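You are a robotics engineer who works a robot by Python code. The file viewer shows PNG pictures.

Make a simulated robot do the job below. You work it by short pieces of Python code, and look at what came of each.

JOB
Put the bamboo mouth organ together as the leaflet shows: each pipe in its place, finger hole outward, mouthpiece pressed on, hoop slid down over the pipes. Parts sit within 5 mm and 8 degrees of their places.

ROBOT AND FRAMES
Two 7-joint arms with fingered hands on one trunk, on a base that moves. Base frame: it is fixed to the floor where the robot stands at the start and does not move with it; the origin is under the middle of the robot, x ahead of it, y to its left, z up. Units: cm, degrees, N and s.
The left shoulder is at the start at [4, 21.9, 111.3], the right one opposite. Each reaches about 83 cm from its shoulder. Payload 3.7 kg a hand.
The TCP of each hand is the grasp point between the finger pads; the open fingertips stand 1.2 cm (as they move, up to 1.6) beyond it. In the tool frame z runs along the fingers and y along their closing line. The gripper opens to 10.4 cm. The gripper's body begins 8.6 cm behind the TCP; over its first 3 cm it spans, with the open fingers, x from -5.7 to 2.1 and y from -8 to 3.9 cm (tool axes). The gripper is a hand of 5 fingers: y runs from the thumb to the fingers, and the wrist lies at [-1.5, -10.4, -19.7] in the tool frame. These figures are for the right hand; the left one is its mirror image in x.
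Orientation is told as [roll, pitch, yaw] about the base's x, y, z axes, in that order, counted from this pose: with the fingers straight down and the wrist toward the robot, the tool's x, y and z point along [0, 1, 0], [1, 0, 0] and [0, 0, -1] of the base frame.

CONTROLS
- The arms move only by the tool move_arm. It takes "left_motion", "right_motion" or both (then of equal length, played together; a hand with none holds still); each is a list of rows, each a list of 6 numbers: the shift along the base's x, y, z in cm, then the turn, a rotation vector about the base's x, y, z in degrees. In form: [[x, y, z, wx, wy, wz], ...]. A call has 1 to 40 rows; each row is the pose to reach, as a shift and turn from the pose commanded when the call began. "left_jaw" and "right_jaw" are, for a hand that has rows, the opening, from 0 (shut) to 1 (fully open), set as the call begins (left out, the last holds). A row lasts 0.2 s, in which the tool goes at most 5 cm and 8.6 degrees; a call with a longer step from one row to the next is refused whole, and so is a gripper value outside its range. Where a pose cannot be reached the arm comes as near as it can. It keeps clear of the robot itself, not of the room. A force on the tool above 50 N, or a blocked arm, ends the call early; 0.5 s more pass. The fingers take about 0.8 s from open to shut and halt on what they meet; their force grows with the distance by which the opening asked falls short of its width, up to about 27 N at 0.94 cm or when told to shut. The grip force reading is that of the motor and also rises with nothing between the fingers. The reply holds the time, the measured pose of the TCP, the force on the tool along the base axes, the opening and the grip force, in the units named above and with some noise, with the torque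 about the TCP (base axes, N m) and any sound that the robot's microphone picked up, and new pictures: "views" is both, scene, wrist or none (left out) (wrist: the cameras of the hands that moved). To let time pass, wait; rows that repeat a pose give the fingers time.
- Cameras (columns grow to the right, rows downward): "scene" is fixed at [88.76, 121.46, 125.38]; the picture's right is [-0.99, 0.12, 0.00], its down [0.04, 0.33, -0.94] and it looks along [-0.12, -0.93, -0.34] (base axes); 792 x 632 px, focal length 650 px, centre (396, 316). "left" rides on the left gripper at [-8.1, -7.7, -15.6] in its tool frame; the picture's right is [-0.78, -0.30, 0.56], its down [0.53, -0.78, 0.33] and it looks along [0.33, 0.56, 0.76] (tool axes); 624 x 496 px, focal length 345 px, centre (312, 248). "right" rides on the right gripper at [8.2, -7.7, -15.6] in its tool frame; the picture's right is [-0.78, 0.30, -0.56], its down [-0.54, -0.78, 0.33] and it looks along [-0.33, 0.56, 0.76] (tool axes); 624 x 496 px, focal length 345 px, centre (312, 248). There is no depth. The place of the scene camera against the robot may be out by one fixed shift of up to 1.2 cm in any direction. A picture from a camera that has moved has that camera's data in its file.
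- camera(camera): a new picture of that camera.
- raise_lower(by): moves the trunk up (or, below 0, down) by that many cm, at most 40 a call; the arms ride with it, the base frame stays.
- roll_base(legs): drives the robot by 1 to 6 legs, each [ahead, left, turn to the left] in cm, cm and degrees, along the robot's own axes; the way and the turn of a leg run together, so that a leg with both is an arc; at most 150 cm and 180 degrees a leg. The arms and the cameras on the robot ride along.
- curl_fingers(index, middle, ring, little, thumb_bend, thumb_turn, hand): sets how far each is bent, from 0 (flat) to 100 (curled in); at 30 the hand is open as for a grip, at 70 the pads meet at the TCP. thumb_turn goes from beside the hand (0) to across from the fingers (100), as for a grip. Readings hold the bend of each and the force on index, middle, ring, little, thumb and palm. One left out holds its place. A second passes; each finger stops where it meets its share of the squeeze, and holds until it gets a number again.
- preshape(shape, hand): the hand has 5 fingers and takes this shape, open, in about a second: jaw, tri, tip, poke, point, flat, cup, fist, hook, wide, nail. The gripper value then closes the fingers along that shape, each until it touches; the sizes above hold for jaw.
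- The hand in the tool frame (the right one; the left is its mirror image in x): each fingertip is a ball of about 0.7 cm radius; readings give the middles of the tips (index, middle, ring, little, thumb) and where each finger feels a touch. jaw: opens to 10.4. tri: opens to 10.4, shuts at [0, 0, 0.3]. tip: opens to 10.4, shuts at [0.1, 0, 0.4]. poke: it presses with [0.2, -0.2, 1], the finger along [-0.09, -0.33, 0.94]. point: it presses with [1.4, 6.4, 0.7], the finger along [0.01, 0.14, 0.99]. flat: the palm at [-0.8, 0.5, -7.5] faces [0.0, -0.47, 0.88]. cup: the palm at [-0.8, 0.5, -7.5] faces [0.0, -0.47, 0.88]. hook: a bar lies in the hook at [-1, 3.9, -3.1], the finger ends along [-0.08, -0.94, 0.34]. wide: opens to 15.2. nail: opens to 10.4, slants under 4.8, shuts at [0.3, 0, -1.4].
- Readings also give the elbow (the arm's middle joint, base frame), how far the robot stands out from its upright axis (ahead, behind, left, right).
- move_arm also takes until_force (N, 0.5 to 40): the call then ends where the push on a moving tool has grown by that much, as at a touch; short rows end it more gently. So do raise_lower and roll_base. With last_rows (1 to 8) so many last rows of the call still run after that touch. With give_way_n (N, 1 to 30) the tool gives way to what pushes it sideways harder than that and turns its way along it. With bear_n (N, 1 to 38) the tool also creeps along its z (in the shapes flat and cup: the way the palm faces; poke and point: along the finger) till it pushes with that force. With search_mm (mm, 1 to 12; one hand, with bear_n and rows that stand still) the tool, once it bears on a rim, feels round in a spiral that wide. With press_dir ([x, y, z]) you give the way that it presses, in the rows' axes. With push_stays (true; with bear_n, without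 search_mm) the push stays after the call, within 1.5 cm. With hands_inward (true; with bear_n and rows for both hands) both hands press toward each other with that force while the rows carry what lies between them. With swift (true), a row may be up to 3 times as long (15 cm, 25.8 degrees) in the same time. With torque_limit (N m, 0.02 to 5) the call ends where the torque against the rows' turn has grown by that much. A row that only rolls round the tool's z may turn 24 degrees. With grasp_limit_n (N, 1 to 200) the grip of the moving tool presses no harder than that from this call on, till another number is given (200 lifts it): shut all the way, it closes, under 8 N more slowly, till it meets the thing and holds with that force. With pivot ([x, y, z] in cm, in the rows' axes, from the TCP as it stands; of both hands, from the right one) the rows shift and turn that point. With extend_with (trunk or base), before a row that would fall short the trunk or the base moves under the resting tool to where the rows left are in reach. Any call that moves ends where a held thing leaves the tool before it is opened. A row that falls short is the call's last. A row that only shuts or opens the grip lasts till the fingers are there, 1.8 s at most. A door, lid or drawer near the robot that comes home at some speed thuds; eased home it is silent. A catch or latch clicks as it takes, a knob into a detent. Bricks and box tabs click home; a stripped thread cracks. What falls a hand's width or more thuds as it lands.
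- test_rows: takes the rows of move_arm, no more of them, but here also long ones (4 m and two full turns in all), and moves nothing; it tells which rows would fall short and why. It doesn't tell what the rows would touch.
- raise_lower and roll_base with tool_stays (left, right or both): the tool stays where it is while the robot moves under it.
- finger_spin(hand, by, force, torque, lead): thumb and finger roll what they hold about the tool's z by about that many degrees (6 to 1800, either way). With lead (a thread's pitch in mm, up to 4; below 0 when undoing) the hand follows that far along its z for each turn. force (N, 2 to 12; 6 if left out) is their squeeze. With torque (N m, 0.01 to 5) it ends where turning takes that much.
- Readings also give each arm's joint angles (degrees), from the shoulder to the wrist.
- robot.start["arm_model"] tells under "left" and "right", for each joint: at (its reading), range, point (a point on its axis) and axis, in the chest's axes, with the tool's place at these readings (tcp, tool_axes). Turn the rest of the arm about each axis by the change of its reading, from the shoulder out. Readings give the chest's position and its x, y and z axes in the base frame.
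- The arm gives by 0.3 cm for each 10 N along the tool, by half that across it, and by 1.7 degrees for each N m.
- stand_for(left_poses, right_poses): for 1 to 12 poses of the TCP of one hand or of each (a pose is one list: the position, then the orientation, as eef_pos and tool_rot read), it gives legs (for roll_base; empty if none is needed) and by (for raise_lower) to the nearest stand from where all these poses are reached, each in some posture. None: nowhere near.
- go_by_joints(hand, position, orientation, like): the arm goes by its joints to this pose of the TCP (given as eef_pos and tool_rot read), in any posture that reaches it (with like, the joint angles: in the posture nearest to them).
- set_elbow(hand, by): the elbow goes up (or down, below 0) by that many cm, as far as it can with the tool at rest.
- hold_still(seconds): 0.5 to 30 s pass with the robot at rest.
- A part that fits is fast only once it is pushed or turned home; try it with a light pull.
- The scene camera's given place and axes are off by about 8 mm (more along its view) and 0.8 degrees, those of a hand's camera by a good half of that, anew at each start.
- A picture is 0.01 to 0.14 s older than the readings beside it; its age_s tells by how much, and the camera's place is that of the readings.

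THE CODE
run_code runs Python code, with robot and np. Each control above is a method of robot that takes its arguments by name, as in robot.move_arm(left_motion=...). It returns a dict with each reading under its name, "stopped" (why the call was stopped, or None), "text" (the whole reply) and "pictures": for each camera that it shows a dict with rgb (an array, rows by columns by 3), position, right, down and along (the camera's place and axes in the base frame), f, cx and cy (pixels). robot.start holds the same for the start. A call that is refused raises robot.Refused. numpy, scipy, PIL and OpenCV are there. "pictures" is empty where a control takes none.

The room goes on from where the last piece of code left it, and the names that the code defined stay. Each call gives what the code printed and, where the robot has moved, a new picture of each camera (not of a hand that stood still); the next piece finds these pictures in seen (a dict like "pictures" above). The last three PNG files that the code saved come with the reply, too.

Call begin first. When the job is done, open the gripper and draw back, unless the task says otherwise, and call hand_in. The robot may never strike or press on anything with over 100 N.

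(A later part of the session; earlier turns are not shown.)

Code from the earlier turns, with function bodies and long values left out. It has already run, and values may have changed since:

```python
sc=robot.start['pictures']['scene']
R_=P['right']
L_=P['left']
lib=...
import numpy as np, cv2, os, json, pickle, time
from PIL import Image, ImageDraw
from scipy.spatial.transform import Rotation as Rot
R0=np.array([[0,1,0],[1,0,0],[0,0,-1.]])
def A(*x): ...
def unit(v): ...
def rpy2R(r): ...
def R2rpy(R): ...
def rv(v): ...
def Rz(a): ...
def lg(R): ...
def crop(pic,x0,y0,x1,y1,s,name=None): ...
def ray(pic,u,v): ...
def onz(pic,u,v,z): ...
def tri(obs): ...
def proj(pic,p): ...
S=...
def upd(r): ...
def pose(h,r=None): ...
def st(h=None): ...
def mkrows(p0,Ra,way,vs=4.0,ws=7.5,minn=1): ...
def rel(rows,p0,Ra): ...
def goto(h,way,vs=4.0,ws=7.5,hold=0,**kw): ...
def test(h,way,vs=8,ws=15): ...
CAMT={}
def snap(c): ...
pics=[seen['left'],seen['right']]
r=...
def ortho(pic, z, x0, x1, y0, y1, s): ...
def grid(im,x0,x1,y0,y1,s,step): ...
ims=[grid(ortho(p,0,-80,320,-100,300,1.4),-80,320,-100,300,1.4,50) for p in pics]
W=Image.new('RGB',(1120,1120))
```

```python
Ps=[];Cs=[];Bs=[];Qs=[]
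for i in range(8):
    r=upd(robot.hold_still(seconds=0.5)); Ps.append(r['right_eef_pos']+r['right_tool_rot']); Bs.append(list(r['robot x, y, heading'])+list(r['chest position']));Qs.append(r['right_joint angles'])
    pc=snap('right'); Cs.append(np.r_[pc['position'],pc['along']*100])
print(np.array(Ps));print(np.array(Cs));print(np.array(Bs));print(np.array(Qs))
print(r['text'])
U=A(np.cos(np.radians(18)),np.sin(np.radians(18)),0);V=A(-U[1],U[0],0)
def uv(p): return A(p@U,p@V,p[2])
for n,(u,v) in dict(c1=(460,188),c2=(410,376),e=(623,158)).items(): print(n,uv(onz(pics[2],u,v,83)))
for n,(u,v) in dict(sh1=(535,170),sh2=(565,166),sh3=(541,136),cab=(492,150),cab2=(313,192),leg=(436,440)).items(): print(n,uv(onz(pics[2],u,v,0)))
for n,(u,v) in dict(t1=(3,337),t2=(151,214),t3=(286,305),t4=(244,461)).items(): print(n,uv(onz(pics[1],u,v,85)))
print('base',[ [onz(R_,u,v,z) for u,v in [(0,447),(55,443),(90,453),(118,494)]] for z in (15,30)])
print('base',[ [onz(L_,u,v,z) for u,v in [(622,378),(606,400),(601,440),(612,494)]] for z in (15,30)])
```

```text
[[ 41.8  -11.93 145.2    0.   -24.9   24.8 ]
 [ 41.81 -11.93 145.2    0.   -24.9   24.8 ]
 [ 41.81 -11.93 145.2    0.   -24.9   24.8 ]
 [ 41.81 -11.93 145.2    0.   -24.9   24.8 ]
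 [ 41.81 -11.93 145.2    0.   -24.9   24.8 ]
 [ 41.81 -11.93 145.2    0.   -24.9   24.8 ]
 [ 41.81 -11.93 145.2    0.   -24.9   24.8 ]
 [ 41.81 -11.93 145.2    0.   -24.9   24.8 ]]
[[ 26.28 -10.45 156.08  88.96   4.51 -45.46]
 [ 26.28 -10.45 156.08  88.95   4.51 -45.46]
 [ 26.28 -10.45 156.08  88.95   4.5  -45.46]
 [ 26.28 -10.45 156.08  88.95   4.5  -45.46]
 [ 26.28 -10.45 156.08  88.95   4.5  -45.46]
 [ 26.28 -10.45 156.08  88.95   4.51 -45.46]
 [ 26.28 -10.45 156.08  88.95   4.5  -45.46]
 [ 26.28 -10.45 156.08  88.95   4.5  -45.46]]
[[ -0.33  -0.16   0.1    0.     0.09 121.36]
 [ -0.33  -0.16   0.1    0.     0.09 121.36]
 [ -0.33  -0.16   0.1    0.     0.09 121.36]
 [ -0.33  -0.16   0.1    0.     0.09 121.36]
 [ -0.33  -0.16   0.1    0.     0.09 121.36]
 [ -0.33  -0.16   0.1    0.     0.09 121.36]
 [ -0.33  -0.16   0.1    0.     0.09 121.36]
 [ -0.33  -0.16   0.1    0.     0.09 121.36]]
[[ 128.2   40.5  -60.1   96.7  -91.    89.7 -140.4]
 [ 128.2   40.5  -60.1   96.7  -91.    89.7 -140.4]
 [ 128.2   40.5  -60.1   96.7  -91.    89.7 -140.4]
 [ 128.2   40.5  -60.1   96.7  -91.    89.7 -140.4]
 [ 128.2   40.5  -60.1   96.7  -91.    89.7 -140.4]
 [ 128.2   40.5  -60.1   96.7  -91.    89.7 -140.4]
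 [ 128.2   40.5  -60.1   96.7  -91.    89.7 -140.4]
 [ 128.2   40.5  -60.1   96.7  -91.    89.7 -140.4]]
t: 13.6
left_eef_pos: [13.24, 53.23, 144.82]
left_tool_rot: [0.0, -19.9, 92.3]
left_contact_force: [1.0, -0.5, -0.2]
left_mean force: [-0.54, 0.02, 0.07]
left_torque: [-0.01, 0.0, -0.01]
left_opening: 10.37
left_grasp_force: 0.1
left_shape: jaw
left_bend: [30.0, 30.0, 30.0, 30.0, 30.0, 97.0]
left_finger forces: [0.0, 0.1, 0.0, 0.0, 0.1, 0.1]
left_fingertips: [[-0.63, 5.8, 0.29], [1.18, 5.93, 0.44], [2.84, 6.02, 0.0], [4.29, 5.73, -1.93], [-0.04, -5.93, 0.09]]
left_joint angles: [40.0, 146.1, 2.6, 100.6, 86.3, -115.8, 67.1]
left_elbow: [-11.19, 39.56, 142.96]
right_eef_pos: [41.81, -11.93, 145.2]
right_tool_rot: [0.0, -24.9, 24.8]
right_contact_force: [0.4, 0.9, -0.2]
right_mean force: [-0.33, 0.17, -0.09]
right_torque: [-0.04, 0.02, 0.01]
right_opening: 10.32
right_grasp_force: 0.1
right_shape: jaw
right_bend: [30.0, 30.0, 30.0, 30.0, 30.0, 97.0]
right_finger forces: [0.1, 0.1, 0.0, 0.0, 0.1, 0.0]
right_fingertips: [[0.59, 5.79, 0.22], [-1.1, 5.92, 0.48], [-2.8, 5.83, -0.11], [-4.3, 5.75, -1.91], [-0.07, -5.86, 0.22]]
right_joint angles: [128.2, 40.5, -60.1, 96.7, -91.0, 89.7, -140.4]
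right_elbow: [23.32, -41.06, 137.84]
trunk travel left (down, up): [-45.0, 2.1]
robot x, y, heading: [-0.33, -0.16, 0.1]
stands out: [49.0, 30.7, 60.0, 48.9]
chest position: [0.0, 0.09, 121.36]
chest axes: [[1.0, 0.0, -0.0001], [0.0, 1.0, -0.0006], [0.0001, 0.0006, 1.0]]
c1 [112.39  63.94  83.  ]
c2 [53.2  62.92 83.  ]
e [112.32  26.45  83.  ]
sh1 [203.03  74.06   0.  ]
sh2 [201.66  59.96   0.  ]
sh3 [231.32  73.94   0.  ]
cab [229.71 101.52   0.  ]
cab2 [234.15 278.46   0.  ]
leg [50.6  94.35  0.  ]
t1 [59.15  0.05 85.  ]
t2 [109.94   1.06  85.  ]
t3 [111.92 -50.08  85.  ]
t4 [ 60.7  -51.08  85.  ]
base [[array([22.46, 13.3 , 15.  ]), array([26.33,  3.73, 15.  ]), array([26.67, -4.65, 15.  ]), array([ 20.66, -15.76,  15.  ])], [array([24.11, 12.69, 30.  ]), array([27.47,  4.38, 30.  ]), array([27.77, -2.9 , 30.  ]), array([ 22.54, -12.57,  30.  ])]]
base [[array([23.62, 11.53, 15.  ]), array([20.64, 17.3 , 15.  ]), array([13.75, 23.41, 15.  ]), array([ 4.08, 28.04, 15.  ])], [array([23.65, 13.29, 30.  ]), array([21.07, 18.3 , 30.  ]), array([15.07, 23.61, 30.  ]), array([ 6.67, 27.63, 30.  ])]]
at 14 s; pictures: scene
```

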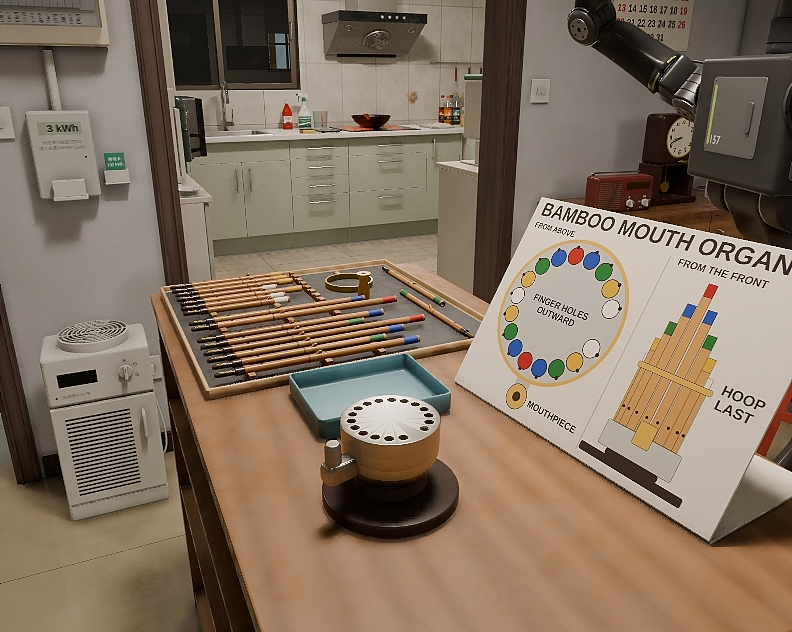

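```python
lib2 = r'''
U=A(np.cos(np.radians(18)),np.sin(np.radians(18)),0);V=A(-U[1],U[0],0);Z=A(0,0,1)
def uv(p): p=A(p); return A(p@U,p@V,p[2])
def T(u,v,z): return U*u+V*v+Z*z
AM=robot.start['arm_model']
def rod(a,t):
    K=np.array([[0,-a[2],a[1]],[a[2],0,-a[0]],[-a[1],a[0],0]]); return np.eye(3)+np.sin(t)*K+(1-np.cos(t))*K@K
for h in AM:
    m=AM[h]; m['ax']=[unit(a) for a in m['axis']]; m['pt']=[A(p) for p in m['point']]; m['lo']=A([r[0] for r in m['range']]); m['hi']=A([r[1] for r in m['range']])
    Uu,_,Vt=np.linalg.svd(A(m['tool_axes']).T); m['Rt']=Uu@Vt
def fk(h,q,full=False):
    m=AM[h];R=np.eye(3);t=np.zeros(3);ax=[];pt=[]
    for i in range(7):
        ax.append(R@m['ax'][i]);pt.append(R@m['pt'][i]+t)
        Ri=rod(m['ax'][i],np.radians(q[i]-m['at'][i])); t=R@(m['pt'][i]-Ri@m['pt'][i])+t; R=R@Ri
    p=R@A(m['tcp'])+t;Rt=R@m['Rt']
    return (p,Rt,np.array(ax),np.array(pt)) if full else (p,Rt)
def chest(r=None):
    r=r or S['last']; return A(r['chest position']),A(r['chest axes']).T
def ik(h,p,R,q0,ch=None,it=60,mid=0.0):
    c,Rc=ch or chest(); p=Rc.T@(A(p)-c);R=Rc.T@R;m=AM[h];q=A(q0).copy()
    lo=m['lo']+2;hi=m['hi']-2
    for k in range(it):
        pp,RR,ax,pt=fk(h,q,True)
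        e=np.r_[(p-pp)/20,np.radians(lg(R@RR.T))]
        J=np.r_[np.cross(ax,pp-pt).T/20,ax.T]
        if np.linalg.norm(e)<2e-4 and (mid==0 or k>it//2): break
        e2=e*min(1,0.5/max(np.linalg.norm(e),1e-9))
        free=np.ones(7,bool)
        for _ in range(3):
            Jf=J*free; Jp=Jf.T@np.linalg.inv(Jf@Jf.T+1e-3*np.eye(6)); dq=Jp@e2
            if mid and k<it//2:
                x=(q-(lo+hi)/2)/((hi-lo)/2); g=-x**5*mid*free; dq=dq+(g-Jp@(Jf@g))
            qn=q+np.degrees(dq); bad=((qn<lo)|(qn>hi))&free
            if not bad.any(): break
            free&=~bad
        q=np.clip(qn,lo,hi)
    pp,RR=fk(h,q)
    return q,np.linalg.norm(p-pp),np.linalg.norm(lg(R@RR.T))
def margin(h,q): m=AM[h]; return float(np.min(np.minimum(q-m['lo'],m['hi']-q)))
def iks(h,p,R,ch=None,n=10,seed=0):
    rg=np.random.default_rng(seed);m=AM[h];out=[]
    for i in range(n):
        q0=A(S['last'][h+'_joint angles']) if i==0 else m['lo']+(m['hi']-m['lo'])*(0.15+0.7*rg.random(7))
        q,e,a=ik(h,p,R,q0,ch,mid=0.3)
        if e<0.1 and a<0.5: out.append((margin(h,q),q))
    out.sort(key=lambda x:-x[0]); return out
'''
open('lib2.py','w').write(lib2); exec(lib2)
for h in ('left','right'):
    c,Rc=chest(); p,R=fk(h,S['last'][h+'_joint angles']); pm,Rm=pose(h)
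    print(h,c+Rc@p-pm,lg(Rc@R@Rm.T))
    pc=snap(h); print(Rm.T@(pc['position']-pm), lg(Rm.T@np.c_[pc['right'],pc['down'],pc['along']]@CAMT[h][1].T))
    print(fk(h,np.zeros(7),True))
goto('left',(A(30,35,140),rpy2R([0,0,10])),ws=7)
tgt=(T(62,-12,118),rpy2R([0,0,25]))
print(test('right',tgt)[:300])
st()
```

```text
left [-0.23 -0.23  0.27] [ 0.07 -0.18  0.03]
[ -8.11  -7.71 -15.57] [ 0.07 -0.09 -0.02]
(array([  0.45,  20.36, -82.95]), array([[-0. ,  0.8, -0.6],
       [ 1. ,  0. ,  0. ],
       [ 0. , -0.6, -0.8]]), array([[ 0., -1., -0.],
       [ 1.,  0.,  0.],
       [-0., -0.,  1.],
       [-0., -1., -0.],
       [-0., -0.,  1.],
       [-0., -1., -0.],
       [-0., -0.,  1.]]), array([[  3.92,  14.88,   0.09],
       [  3.92,  21.73,   0.1 ],
       [  3.92,  21.74,  -9.42],
       [  5.94,  21.78, -31.62],
       [  3.94,  21.79, -41.  ],
       [  3.96,  21.82, -60.91],
       [  3.97,  21.83, -66.41]]))
right [-0.08 -0.24  0.22] [ 0.27 -0.17  0.09]
[  7.86  -7.64 -15.54] [-0.2   0.13 -0.06]
(array([  0.46, -20.46, -82.99]), array([[ 0. ,  0.8, -0.6],
       [ 1. ,  0. ,  0. ],
       [ 0. , -0.6, -0.8]]), array([[ 0., -1., -0.],
       [-1.,  0., -0.],
       [ 0.,  0., -1.],
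       [ 0., -1., -0.],
       [ 0.,  0., -1.],
       [-0., -1., -0.],
       [ 0.,  0., -1.]]), array([[  3.92, -15.24,   0.04],
       [  3.92, -22.1 ,   0.03],
       [  3.92, -22.08,  -9.48],
       [  5.94, -22.04, -31.68],
       [  3.95, -22.03, -41.05],
       [  3.96, -21.99, -60.96],
       [  3.97, -21.99, -66.45]]))
every row is in reach
right fingertips at the last pose, as now bent (base frame): [[67.5, 10.6, 117.7], [68.4, 9.1, 117.6], [69.1, 7.6, 118.0], [69.5, 6.1, 119.9], [57.2, 5.1, 117.8]]
left p [ 29.89  34.83 140.24] rpy [ 0.  -0.1 10.2] F [ 0.8 -0.7 -0.3] op 10.37 q [ 19 130  31  97 123 -95  33] elb [ -1.  45. 142.]
right p [ 41.9  -11.98 145.21] rpy [  0.  -24.9  24.8] F [-0.8 -0.4  0.5] op 10.32 q [ 128   40  -60   97  -91   90 -140] elb [ 23. -41. 138.]
at 17 s; pictures: scene, left
```

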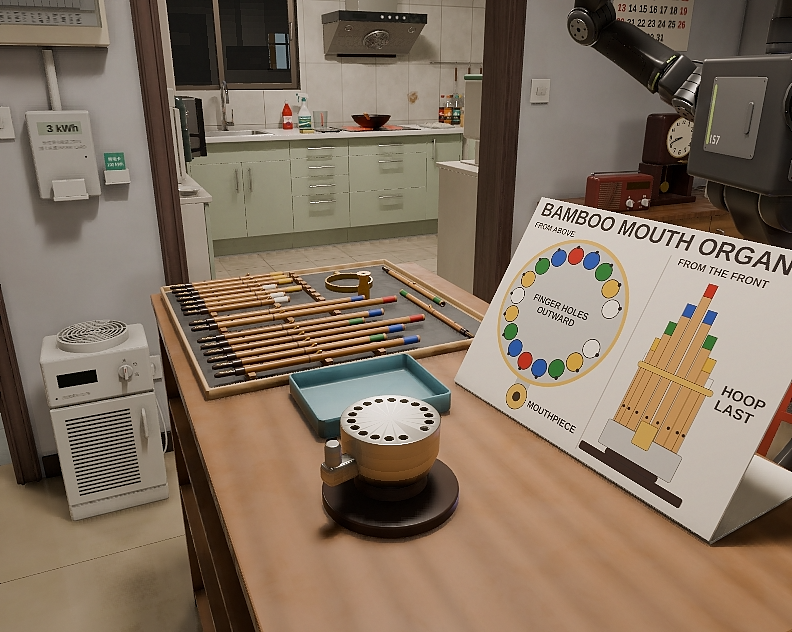

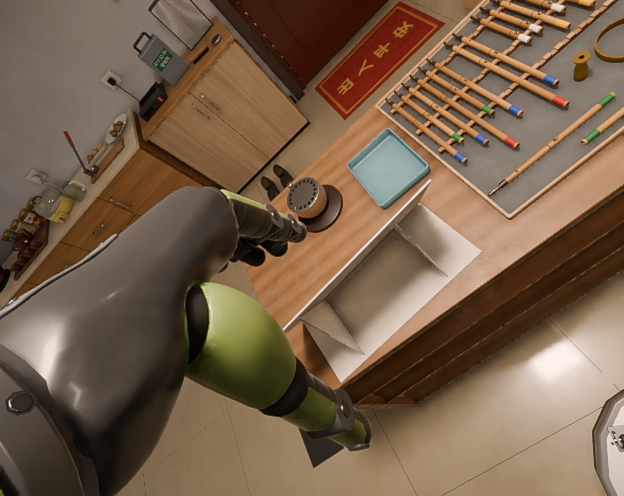

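```python
LOG=[]
def snap(c):
    r=robot.camera(camera=c); pc=dict(r['pictures'][c]); pc['cam']=c; pc['st']={k:v for k,v in S['last'].items() if k not in('text','pictures','arm_model')}; LOG.append(pc); return pc
goto('right',(T(62,-12,118),rpy2R([0,0,25]))); a=snap('right')
tgt=(T(68,-22,104),rpy2R([0,12,18])); print(test('right',tgt)[:200])
goto('right',tgt); b=snap('right')
crop(a,0,0,624,496,2,'a.png');crop(b,0,0,624,496,2,'b.png'); st('right')
```

```text
right hand would fall short: row 2, 3 (row 2: joint 7 at its end (1 is at the shoulder); short by 1.7 cm and 1.0 degrees; no clear posture reaches the last pose from here; it does with the base 10.0 c
OFF by 7.75 6.5 ['right hand out of reach, approached as far as the arm can: row 3 (row 3: joint 7 at its end (1 is at the shoulder); short by 0.8 cm and 1.0 degrees)', "right joints allow a turn about the tool's z of: [20.0, 0.0]"]
right p [ 67.75   3.38 109.95] rpy [ 0.2  6.5 21.4] F [0.1 0.3 0.7] op 10.41 q [  99  -12  -89   16  -90   68 -172] elb [ 34. -13. 126.]
at 21 s; pictures: scene, right, a.png, b.png
```

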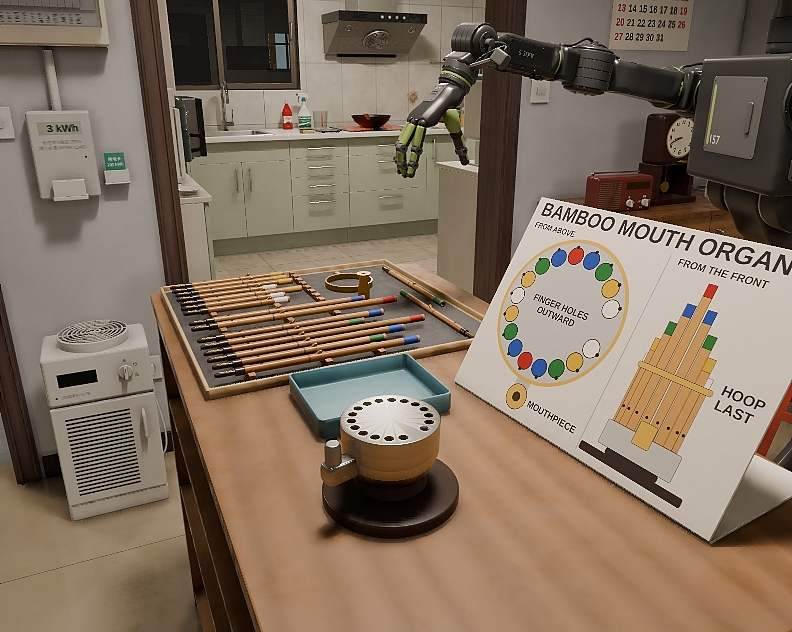

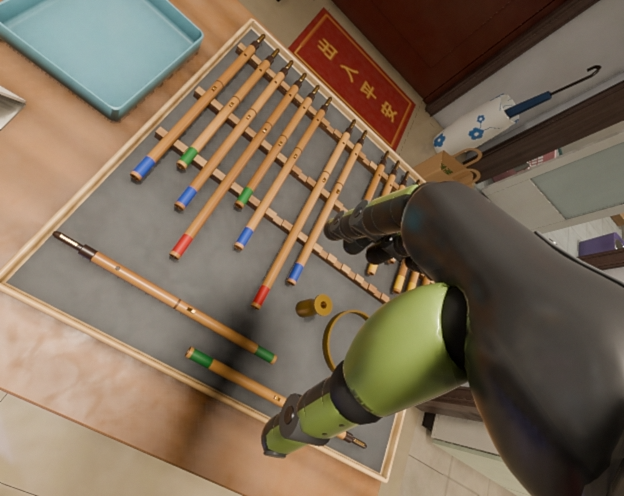

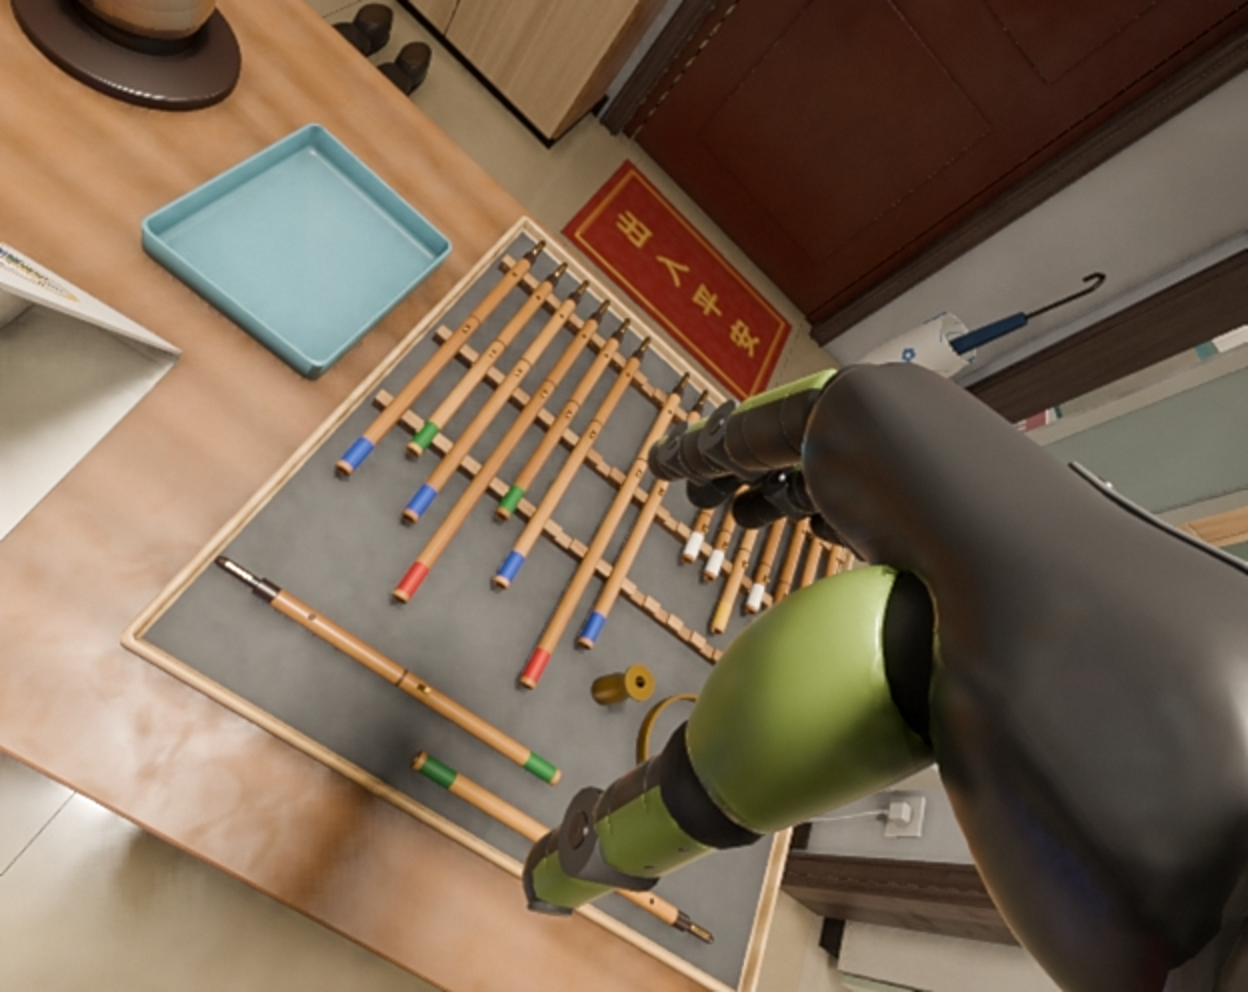

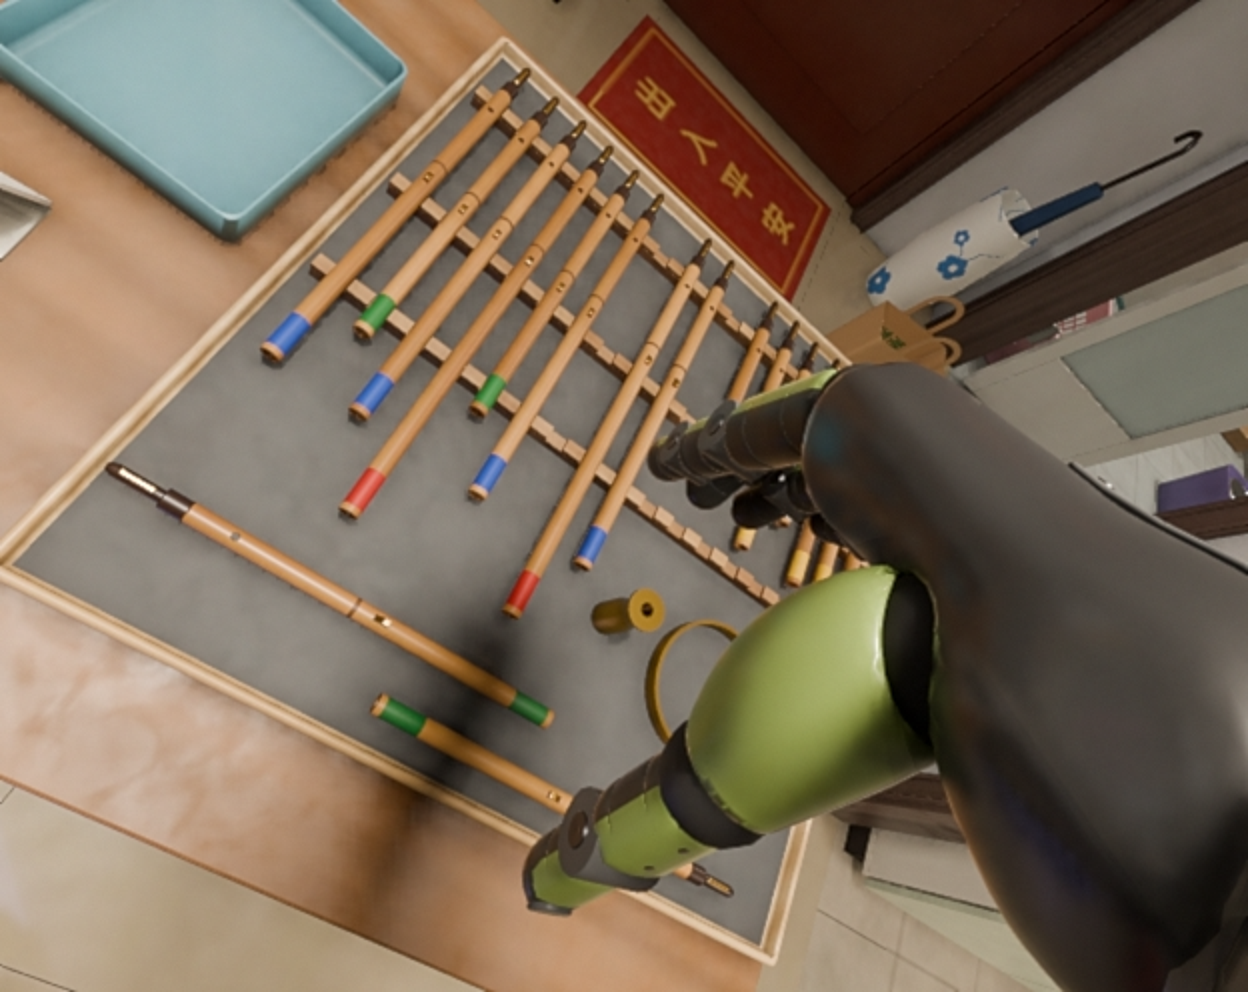

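```python
goto('right',[(A(60,-2,122),rpy2R([0,0,15])),(A(36,-20,138),rpy2R([0,0,10]))])
st('right')
for h,y,yaw in (('left',22,-20),('right',-22,20)):
    s=iks(h,A(36,y,128),rpy2R([0,0,yaw]),n=14)
    for m,q in s[:5]: print(h,round(m),np.round(q),np.round(fk(h,q,True)[3][3]))
```

```text
right p [ 36.   -20.04 138.21] rpy [ 0.   0.2 10. ] F [-0.5 -0.7  0.4] op 10.41 q [ 141   48  -78   99  -73  106 -133] elb [ 18. -44. 139.]
left 26 [-12. 121.  54. 117. 117. -74.  32.] [ 9. 48. 17.]
left 26 [-11. 121.  53. 117. 118. -74.  32.] [ 8. 48. 17.]
left 26 [-10. 121.  52. 117. 118. -73.  32.] [ 8. 48. 18.]
left 25 [ -9. 122.  51. 117. 118. -73.  32.] [ 8. 48. 18.]
left 20 [126.  63. -74. 117. 105. -95.  40.] [17. 49. 10.]
right 25 [-11. 122.  54. 117. 118. -74.  33.] [  9. -48.  17.]
right 25 [-10. 122.  52. 117. 118. -73.  32.] [  8. -48.  18.]
right 21 [ 127.   62.  -75.  117.  -75.   94. -139.] [ 17. -49.  10.]
right 20 [127.  62. -75. 117. 105. -95.  41.] [ 17. -49.  10.]
right 20 [ 126.   62.  -74.  117.  -75.   95. -139.] [ 17. -49.  10.]
at 25 s; pictures: scene, right
```

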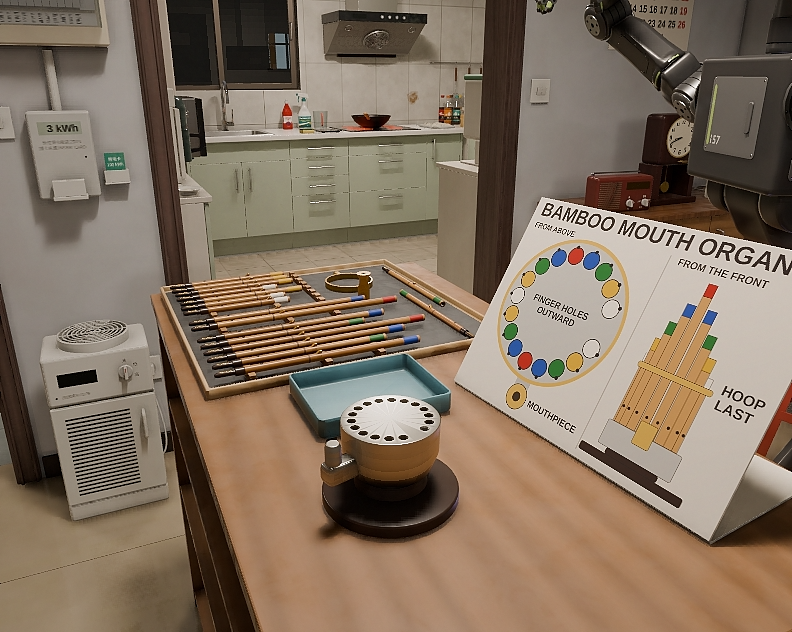

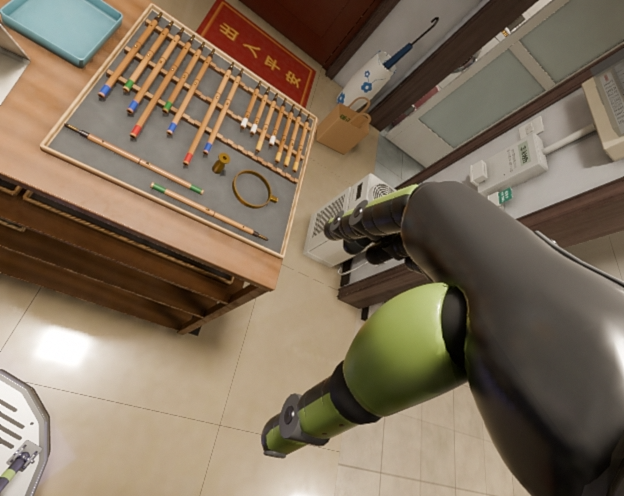

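```python
for n,(u,v) in dict(box=(236,455),ch=(345,378),tl=(360,340),tl2=(268,418),sack=(245,470)).items(): print(n,uv(onz(pics[3],u,v,0)))
def base():
    r=S['last']; c,Rc=chest(); x,y,hd=r['robot x, y, heading']; print('base uv',uv(A(x,y,0))[:2],'head-18',round(hd-18,1),'chest',uv(c),round(np.degrees(np.arctan2(Rc[1,0],Rc[0,0]))-18,2),'out',r['stands out'],'trunk',r['trunk travel left (down, up)'])
r=upd(robot.roll_base(legs=[[0,0,18],[9,55,0],[0,55,0]])); print(r['stopped']); base(); st()
```

```text
box [-111.14  168.29    0.  ]
ch [-24.66 158.15   0.  ]
tl [ -5.67 171.64   0.  ]
tl2 [-81.91 173.52   0.  ]
sack [-105.62  155.55    0.  ]
None
base uv [ 10.71 111.19] head-18 -1.0 chest [ 10.6  111.29 121.23] -0.98 out [43.7, 30.7, 53.4, 51.3] trunk [-45.0, 2.1]
left p [ -5.91 151.23 140.29] rpy [ 0.  -0.2 27.1] F [-0.4 -0.1  0.4] op 10.37 q [ 19 130  31  97 123 -95  33] elb [-39. 152. 142.]
right p [ 15.92 100.27 138.38] rpy [ 0.   0.3 26.9] F [ 0.1 -0.2 -0.2] op 10.41 q [ 141   48  -78   99  -73  106 -133] elb [  6.  72. 139.]
at 34 s; pictures: scene, right, left
```

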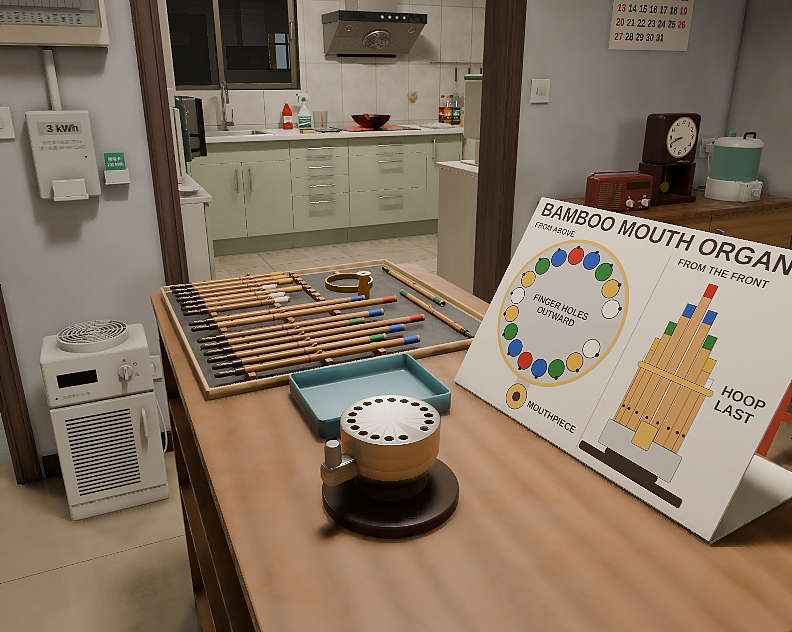

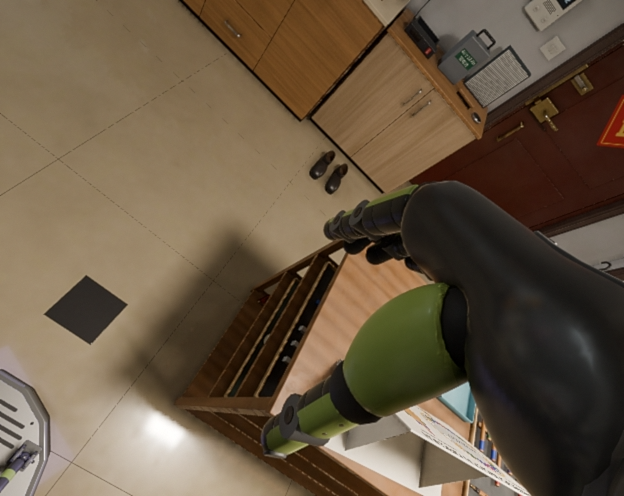

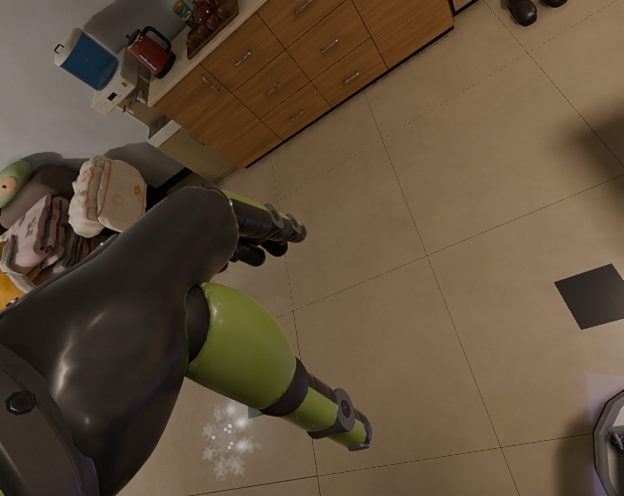

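```python
def drive_to(u,v,hd,**kw):
    x,y,h0=S['last']['robot x, y, heading']; d=T(u,v,0)-A(x,y,0); d=Rz(-h0)@d
    turn=(hd+18-h0+180)%360-180
    legs=[]
    if np.linalg.norm(d)>0.5: legs.append([float(d[0]),float(d[1]),0])
    if abs(turn)>0.4: legs.append([0,0,float(turn)])
    r=upd(robot.roll_base(legs=legs,**kw)); 
    if r['stopped']: print('STOPPED',r['stopped'])
    base(); return r
drive_to(120,125,0)
def inrobot(p,rpy):
    c,Rc=chest(); hd=np.degrees(np.arctan2(Rc[1,0],Rc[0,0])); return A(c[0],c[1],0)+Rz(hd)@A(p),Rz(hd)@rpy2R(rpy)
def gj(h,p,R,like=None):
    kw={} if like is None else {'like':[float(x) for x in like]}
    r=upd(robot.go_by_joints(hand=h,position=[float(x) for x in p],orientation=[float(x) for x in R2rpy(R)],**kw))
    if r['stopped']: print('STOPPED',r['stopped'])
    return r
p,R=inrobot((40,-25,130),[0,-15,0])
s=iks('right',p,R,n=20)
for m,q in s: print(round(m),np.round(q),np.round(fk('right',q,True)[3][3]))
```

```text
base uv [118.19 124.76] head-18 -0.2 chest [118.48 125.13 121.28] -0.09 out [43.7, 30.7, 53.3, 51.4] trunk [-45.0, 2.1]
21 [ -2. 123.  44. 123.  99. -68.  56.] [  6. -48.  18.]
21 [ -4. 122.  46. 123.  98. -69.  56.] [  6. -48.  18.]
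21 [  -2.  123.   44.  123.  -81.   68. -124.] [  6. -48.  18.]
21 [ 131.   65.  -79.  123.  -94.   93. -123.] [ 15. -50.  10.]
21 [130.  65. -78. 123.  86. -94.  57.] [ 15. -50.  10.]
21 [130.  65. -78. 123.  86. -94.  57.] [ 15. -50.  10.]
21 [ 130.   65.  -78.  123.  -94.   94. -123.] [ 15. -50.  10.]
21 [129.  65. -76. 123.  86. -94.  57.] [ 16. -50.  10.]
20 [127.  64. -75. 123.  86. -95.  57.] [ 16. -50.  10.]
at 40 s; pictures: scene, right, left
```

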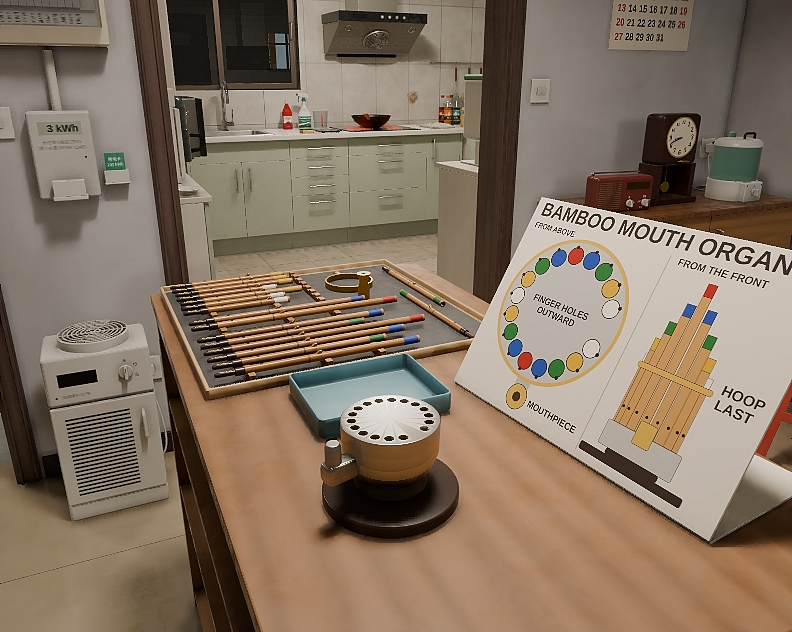

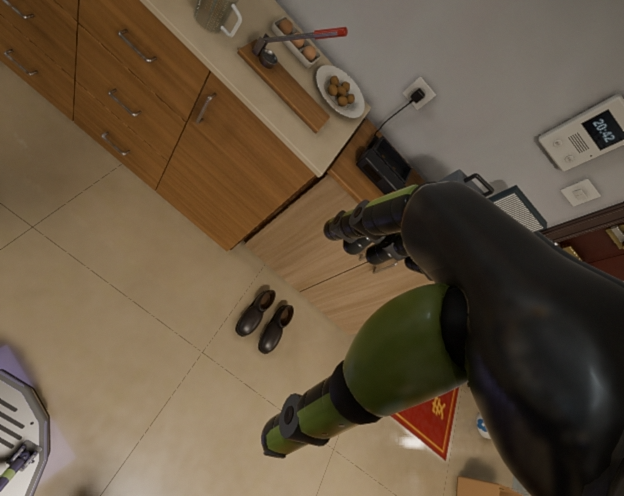

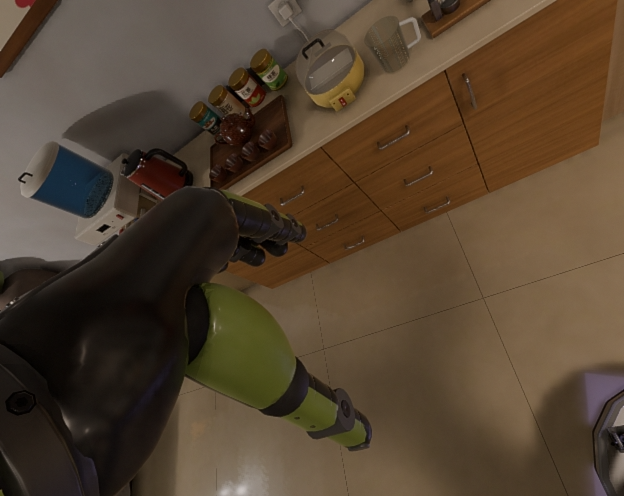

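```python
gj('right',p,R,[30,100,20,120,95,-75,56]); st('right')
pl,Rl=inrobot((40,25,130),[0,-15,0]); goto('left',(pl,Rl)); st('left')
drive_to(152,118,0)
r=upd(robot.roll_base(legs=[[0,0,-90],[0,0,-90]])); base()
```

```text
Traceback (most recent call last):
  File "code12", line 2, in <module>
    gj('right',p,R,[30,100,20,120,95,-75,56]); st('right')
    ~~^^^^^^^^^^^^^^^^^^^^^^^^^^^^^^^^^^^^^^^
  File "code11", line 16, in gj
    r=upd(robot.go_by_joints(hand=h,position=[float(x) for x in p],orientation=[float(x) for x in R2rpy(R)],**kw))
          ~~~~~~~~~~~~~~~~~~^^^^^^^^^^^^^^^^^^^^^^^^^^^^^^^^^^^^^^^^^^^^^^^^^^^^^^^^^^^^^^^^^^^^^^^^^^^^^^^^^^^^^
Refused: it found no way there; nothing moved
at 40 s; pictures: scene
```

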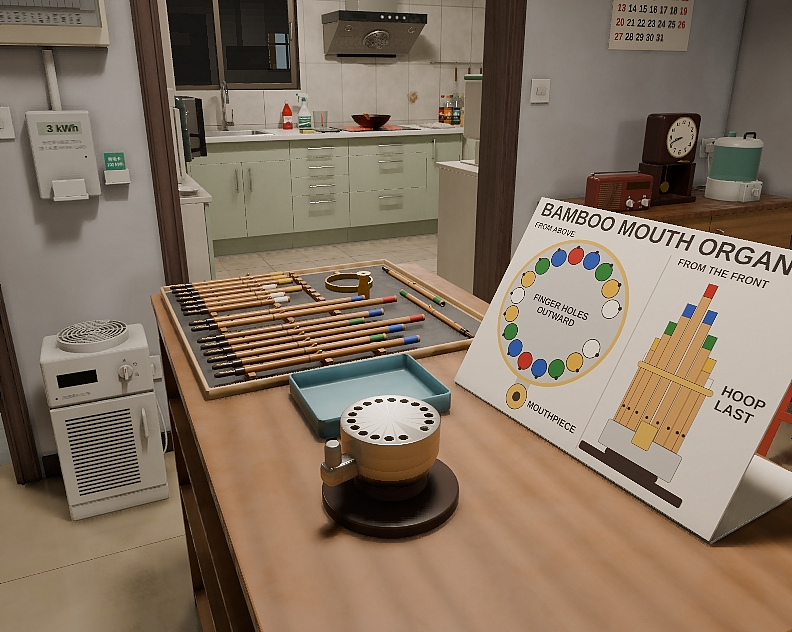

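```python
def fkw(h,q):
    c,Rc=chest(); p,R=fk(h,q); return c+Rc@p,Rc@R
def gq(h,q):
    p,R=fkw(h,q)
    try: gj(h,p,R,q)
    except robot.Refused as e: print('refused',e); return False
    st(h); return True
for q in ([90,45,-50,85,-80,60,-125],[50,30,-15,75,-80,12,-120],[50,30,-15,75,100,-12,60]):
    print(uv(fkw('right',q)[0]))
    if not gq('right',q): break
```

```text
[174.78 112.77 134.11]
right p [131.32 161.14 134.03] rpy [60.8 -6.  22. ] F [0.3 0.5 0. ] op 10.41 q [ 141   46 -130   86  -13   32 -161] elb [106. 120. 139.]
[188.79  96.69 129.4 ]
refused it found no way there; nothing moved
at 43 s; pictures: scene, right
```

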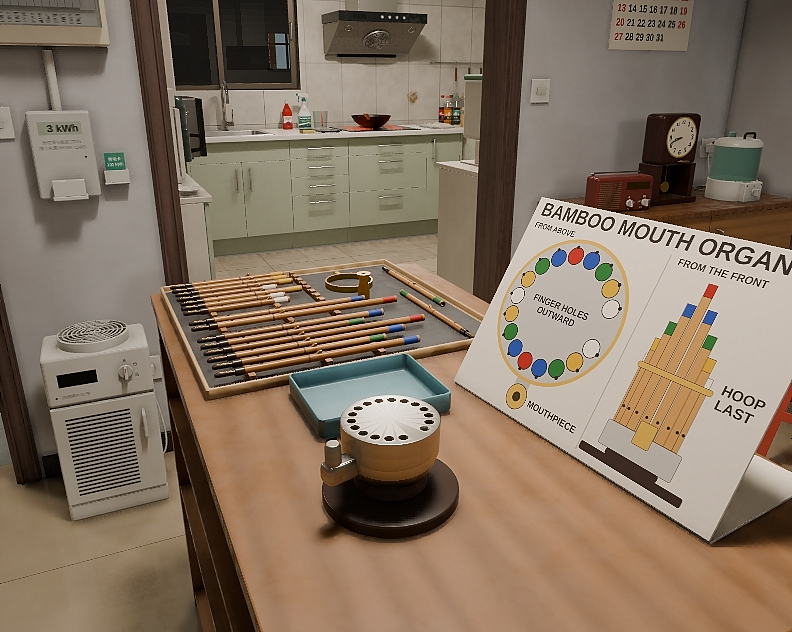

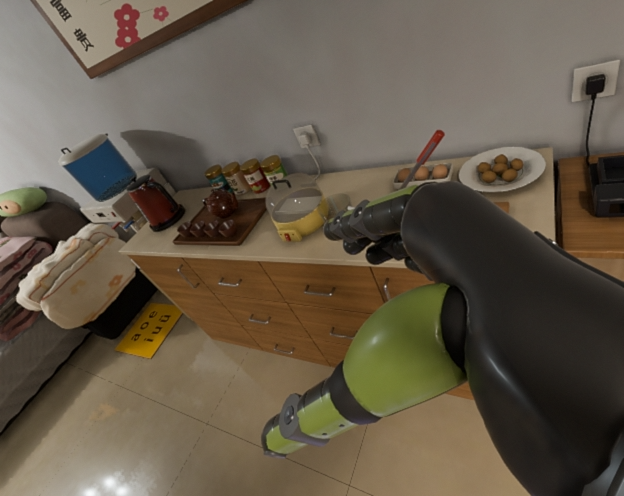

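```python
def qrows(h,qs,step=4):
    q=A(S['last'][h+'_joint angles']); p0,Ra=pose(h); pm,Rm=fkw(h,q); way=[]
    for q1 in qs:
        q1=A(q1); n=int(np.ceil(np.abs(q1-q).max()/step))
        for i in range(1,n+1):
            p,R=fkw(h,q+(q1-q)*i/n); way.append((p+p0-pm,R))
        q=q1
    return way
q=A(S['last']['right_joint angles']); q1=q.copy(); q1[6]=-90
goto('right',qrows('right',[q1],7)); st('right')
q=A(S['last']['right_joint angles']); q1=q.copy(); q1[5]=-40
goto('right',qrows('right',[q1],6)); st('right')
```

```text
right p [134.19 161.5  137.6 ] rpy [103.9  48.5  14.5] F [-0.3 -0.2 -0.3] op 10.41 q [ 140   46 -130   86  -13   32  -90] elb [106. 120. 138.]
right p [143.92 145.74 155.53] rpy [148.2  14.3 -13.8] F [ 0.3 -0.1 -0.1] op 10.41 q [ 136   48 -122   86  -13  -39  -96] elb [107. 120. 137.]
at 49 s; pictures: scene, right
```

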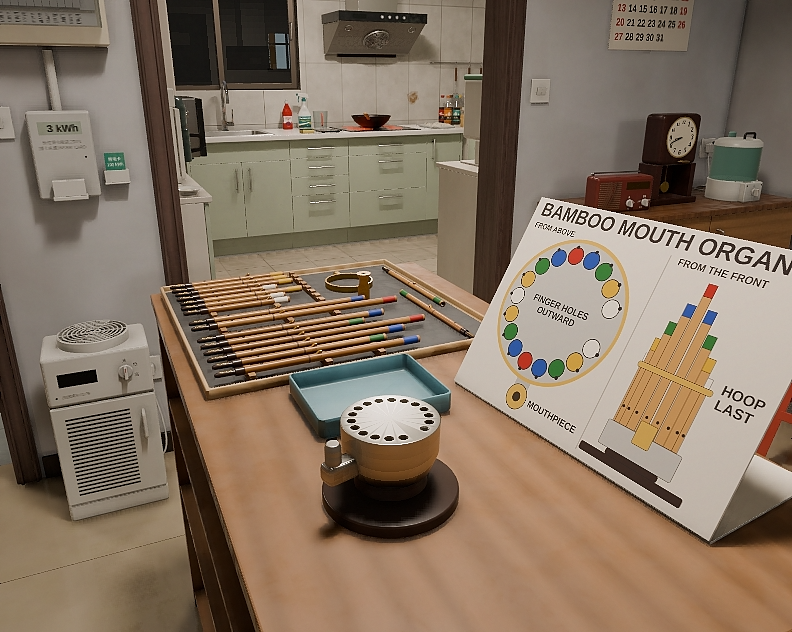

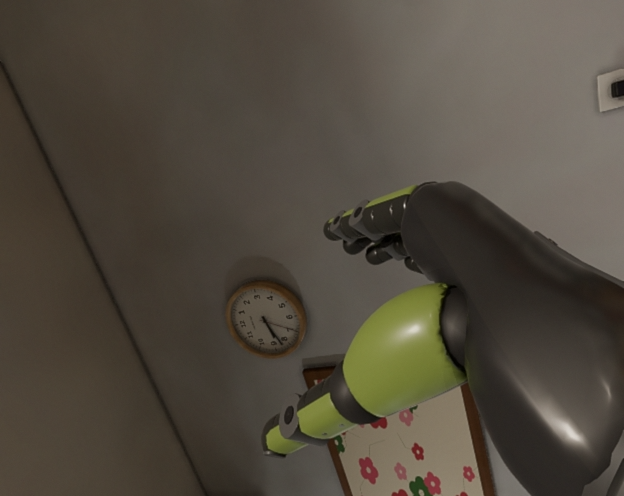

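```python
goto('right',qrows('right',[[125,60,-80,110,88,-85,55]],5)); st('right')
p,R=inrobot((42,-25,128),[0,-15,0]); goto('right',(p,R))
pl,Rl=inrobot((42,25,128),[0,-15,0]); goto('left',(pl,Rl)); st()
drive_to(152,118,0)
r=upd(robot.roll_base(legs=[[0,0,-90],[0,0,-90]])); base()
```

```text
right p [124.76 148.   130.44] rpy [  9.3 -11.2  17.9] F [ 0.  -0.2  0.2] op 10.41 q [117  58 -69 109  85 -90  54] elb [108. 116. 130.]
left p [106.54 191.95 127.89] rpy [  0.3 -14.7  17.5] F [-0.5 -0.6  0.4] op 10.37 q [  3 131  30 123 100 -55  56] elb [ 65. 200. 143.]
right p [122.33 144.63 128.05] rpy [  0.2 -14.9  17.7] F [0.5 0.  0. ] op 10.41 q [117  64 -69 122  80 -94  56] elb [106. 113. 129.]
base uv [152.59 118.01] head-18 -0.8 chest [152.61 118.04 121.2 ] -0.59 out [49.5, 30.7, 53.2, 56.8] trunk [-45.0, 2.2]
base uv [152.54 118.28] head-18 -182.0 chest [152.4  118.23 121.27] -182.02 out [49.3, 30.7, 53.2, 56.9] trunk [-45.0, 2.2]
at 73 s; pictures: scene, right, left
```

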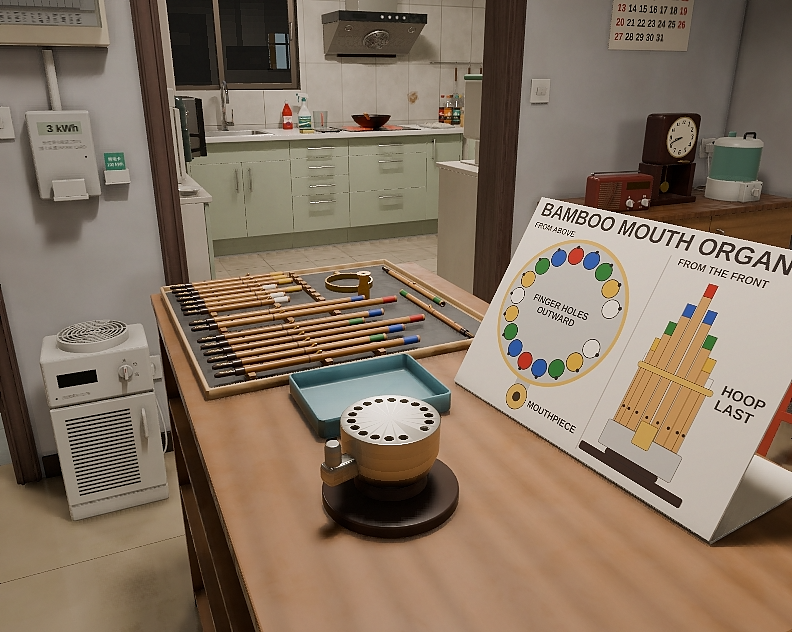

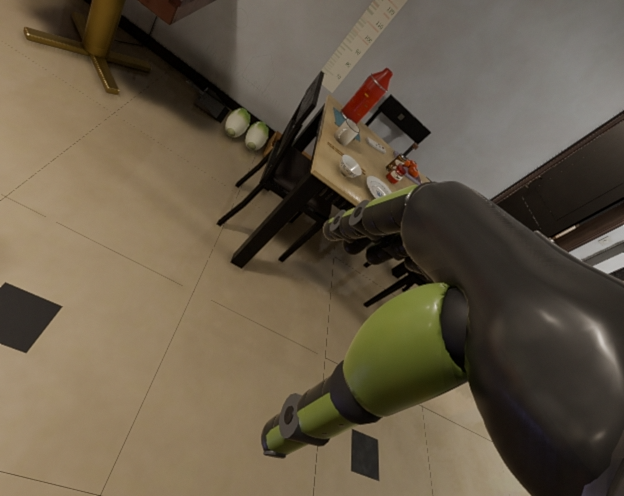

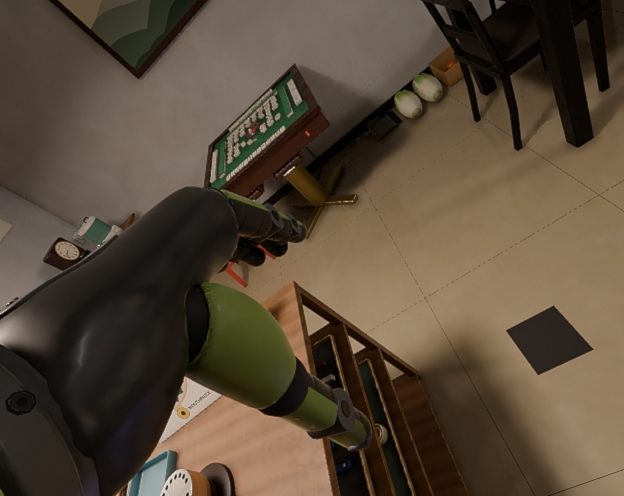

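```python
drive_to(154,118,180)
drive_to(154,60,180)
drive_to(152,6,180)
st()
```

```text
base uv [153.94 117.9 ] head-18 -179.9 chest [153.71 117.84 121.16] -179.98 out [49.4, 30.7, 53.3, 56.8] trunk [-45.0, 2.2]
base uv [154.37  60.34] head-18 -179.7 chest [153.82  60.43 121.16] -179.72 out [49.4, 30.7, 53.1, 57.0] trunk [-45.0, 2.2]
base uv [151.96   5.62] head-18 -179.6 chest [151.57   5.24 121.12] -179.63 out [49.4, 30.7, 53.3, 56.7] trunk [-45.0, 2.2]
left p [110.64  15.13 127.95] rpy [   0.1  -14.7 -161.8] F [-1.  -0.3  0.7] op 10.37 q [  4 130  30 123 100 -55  56] elb [153.   8. 143.]
right p [ 94.58  62.34 127.88] rpy [   0.1  -15.1 -161.7] F [ 0.  -0.3  0.4] op 10.41 q [117  64 -69 122  80 -94  56] elb [110.  94. 129.]
at 82 s; pictures: scene, right, left
```

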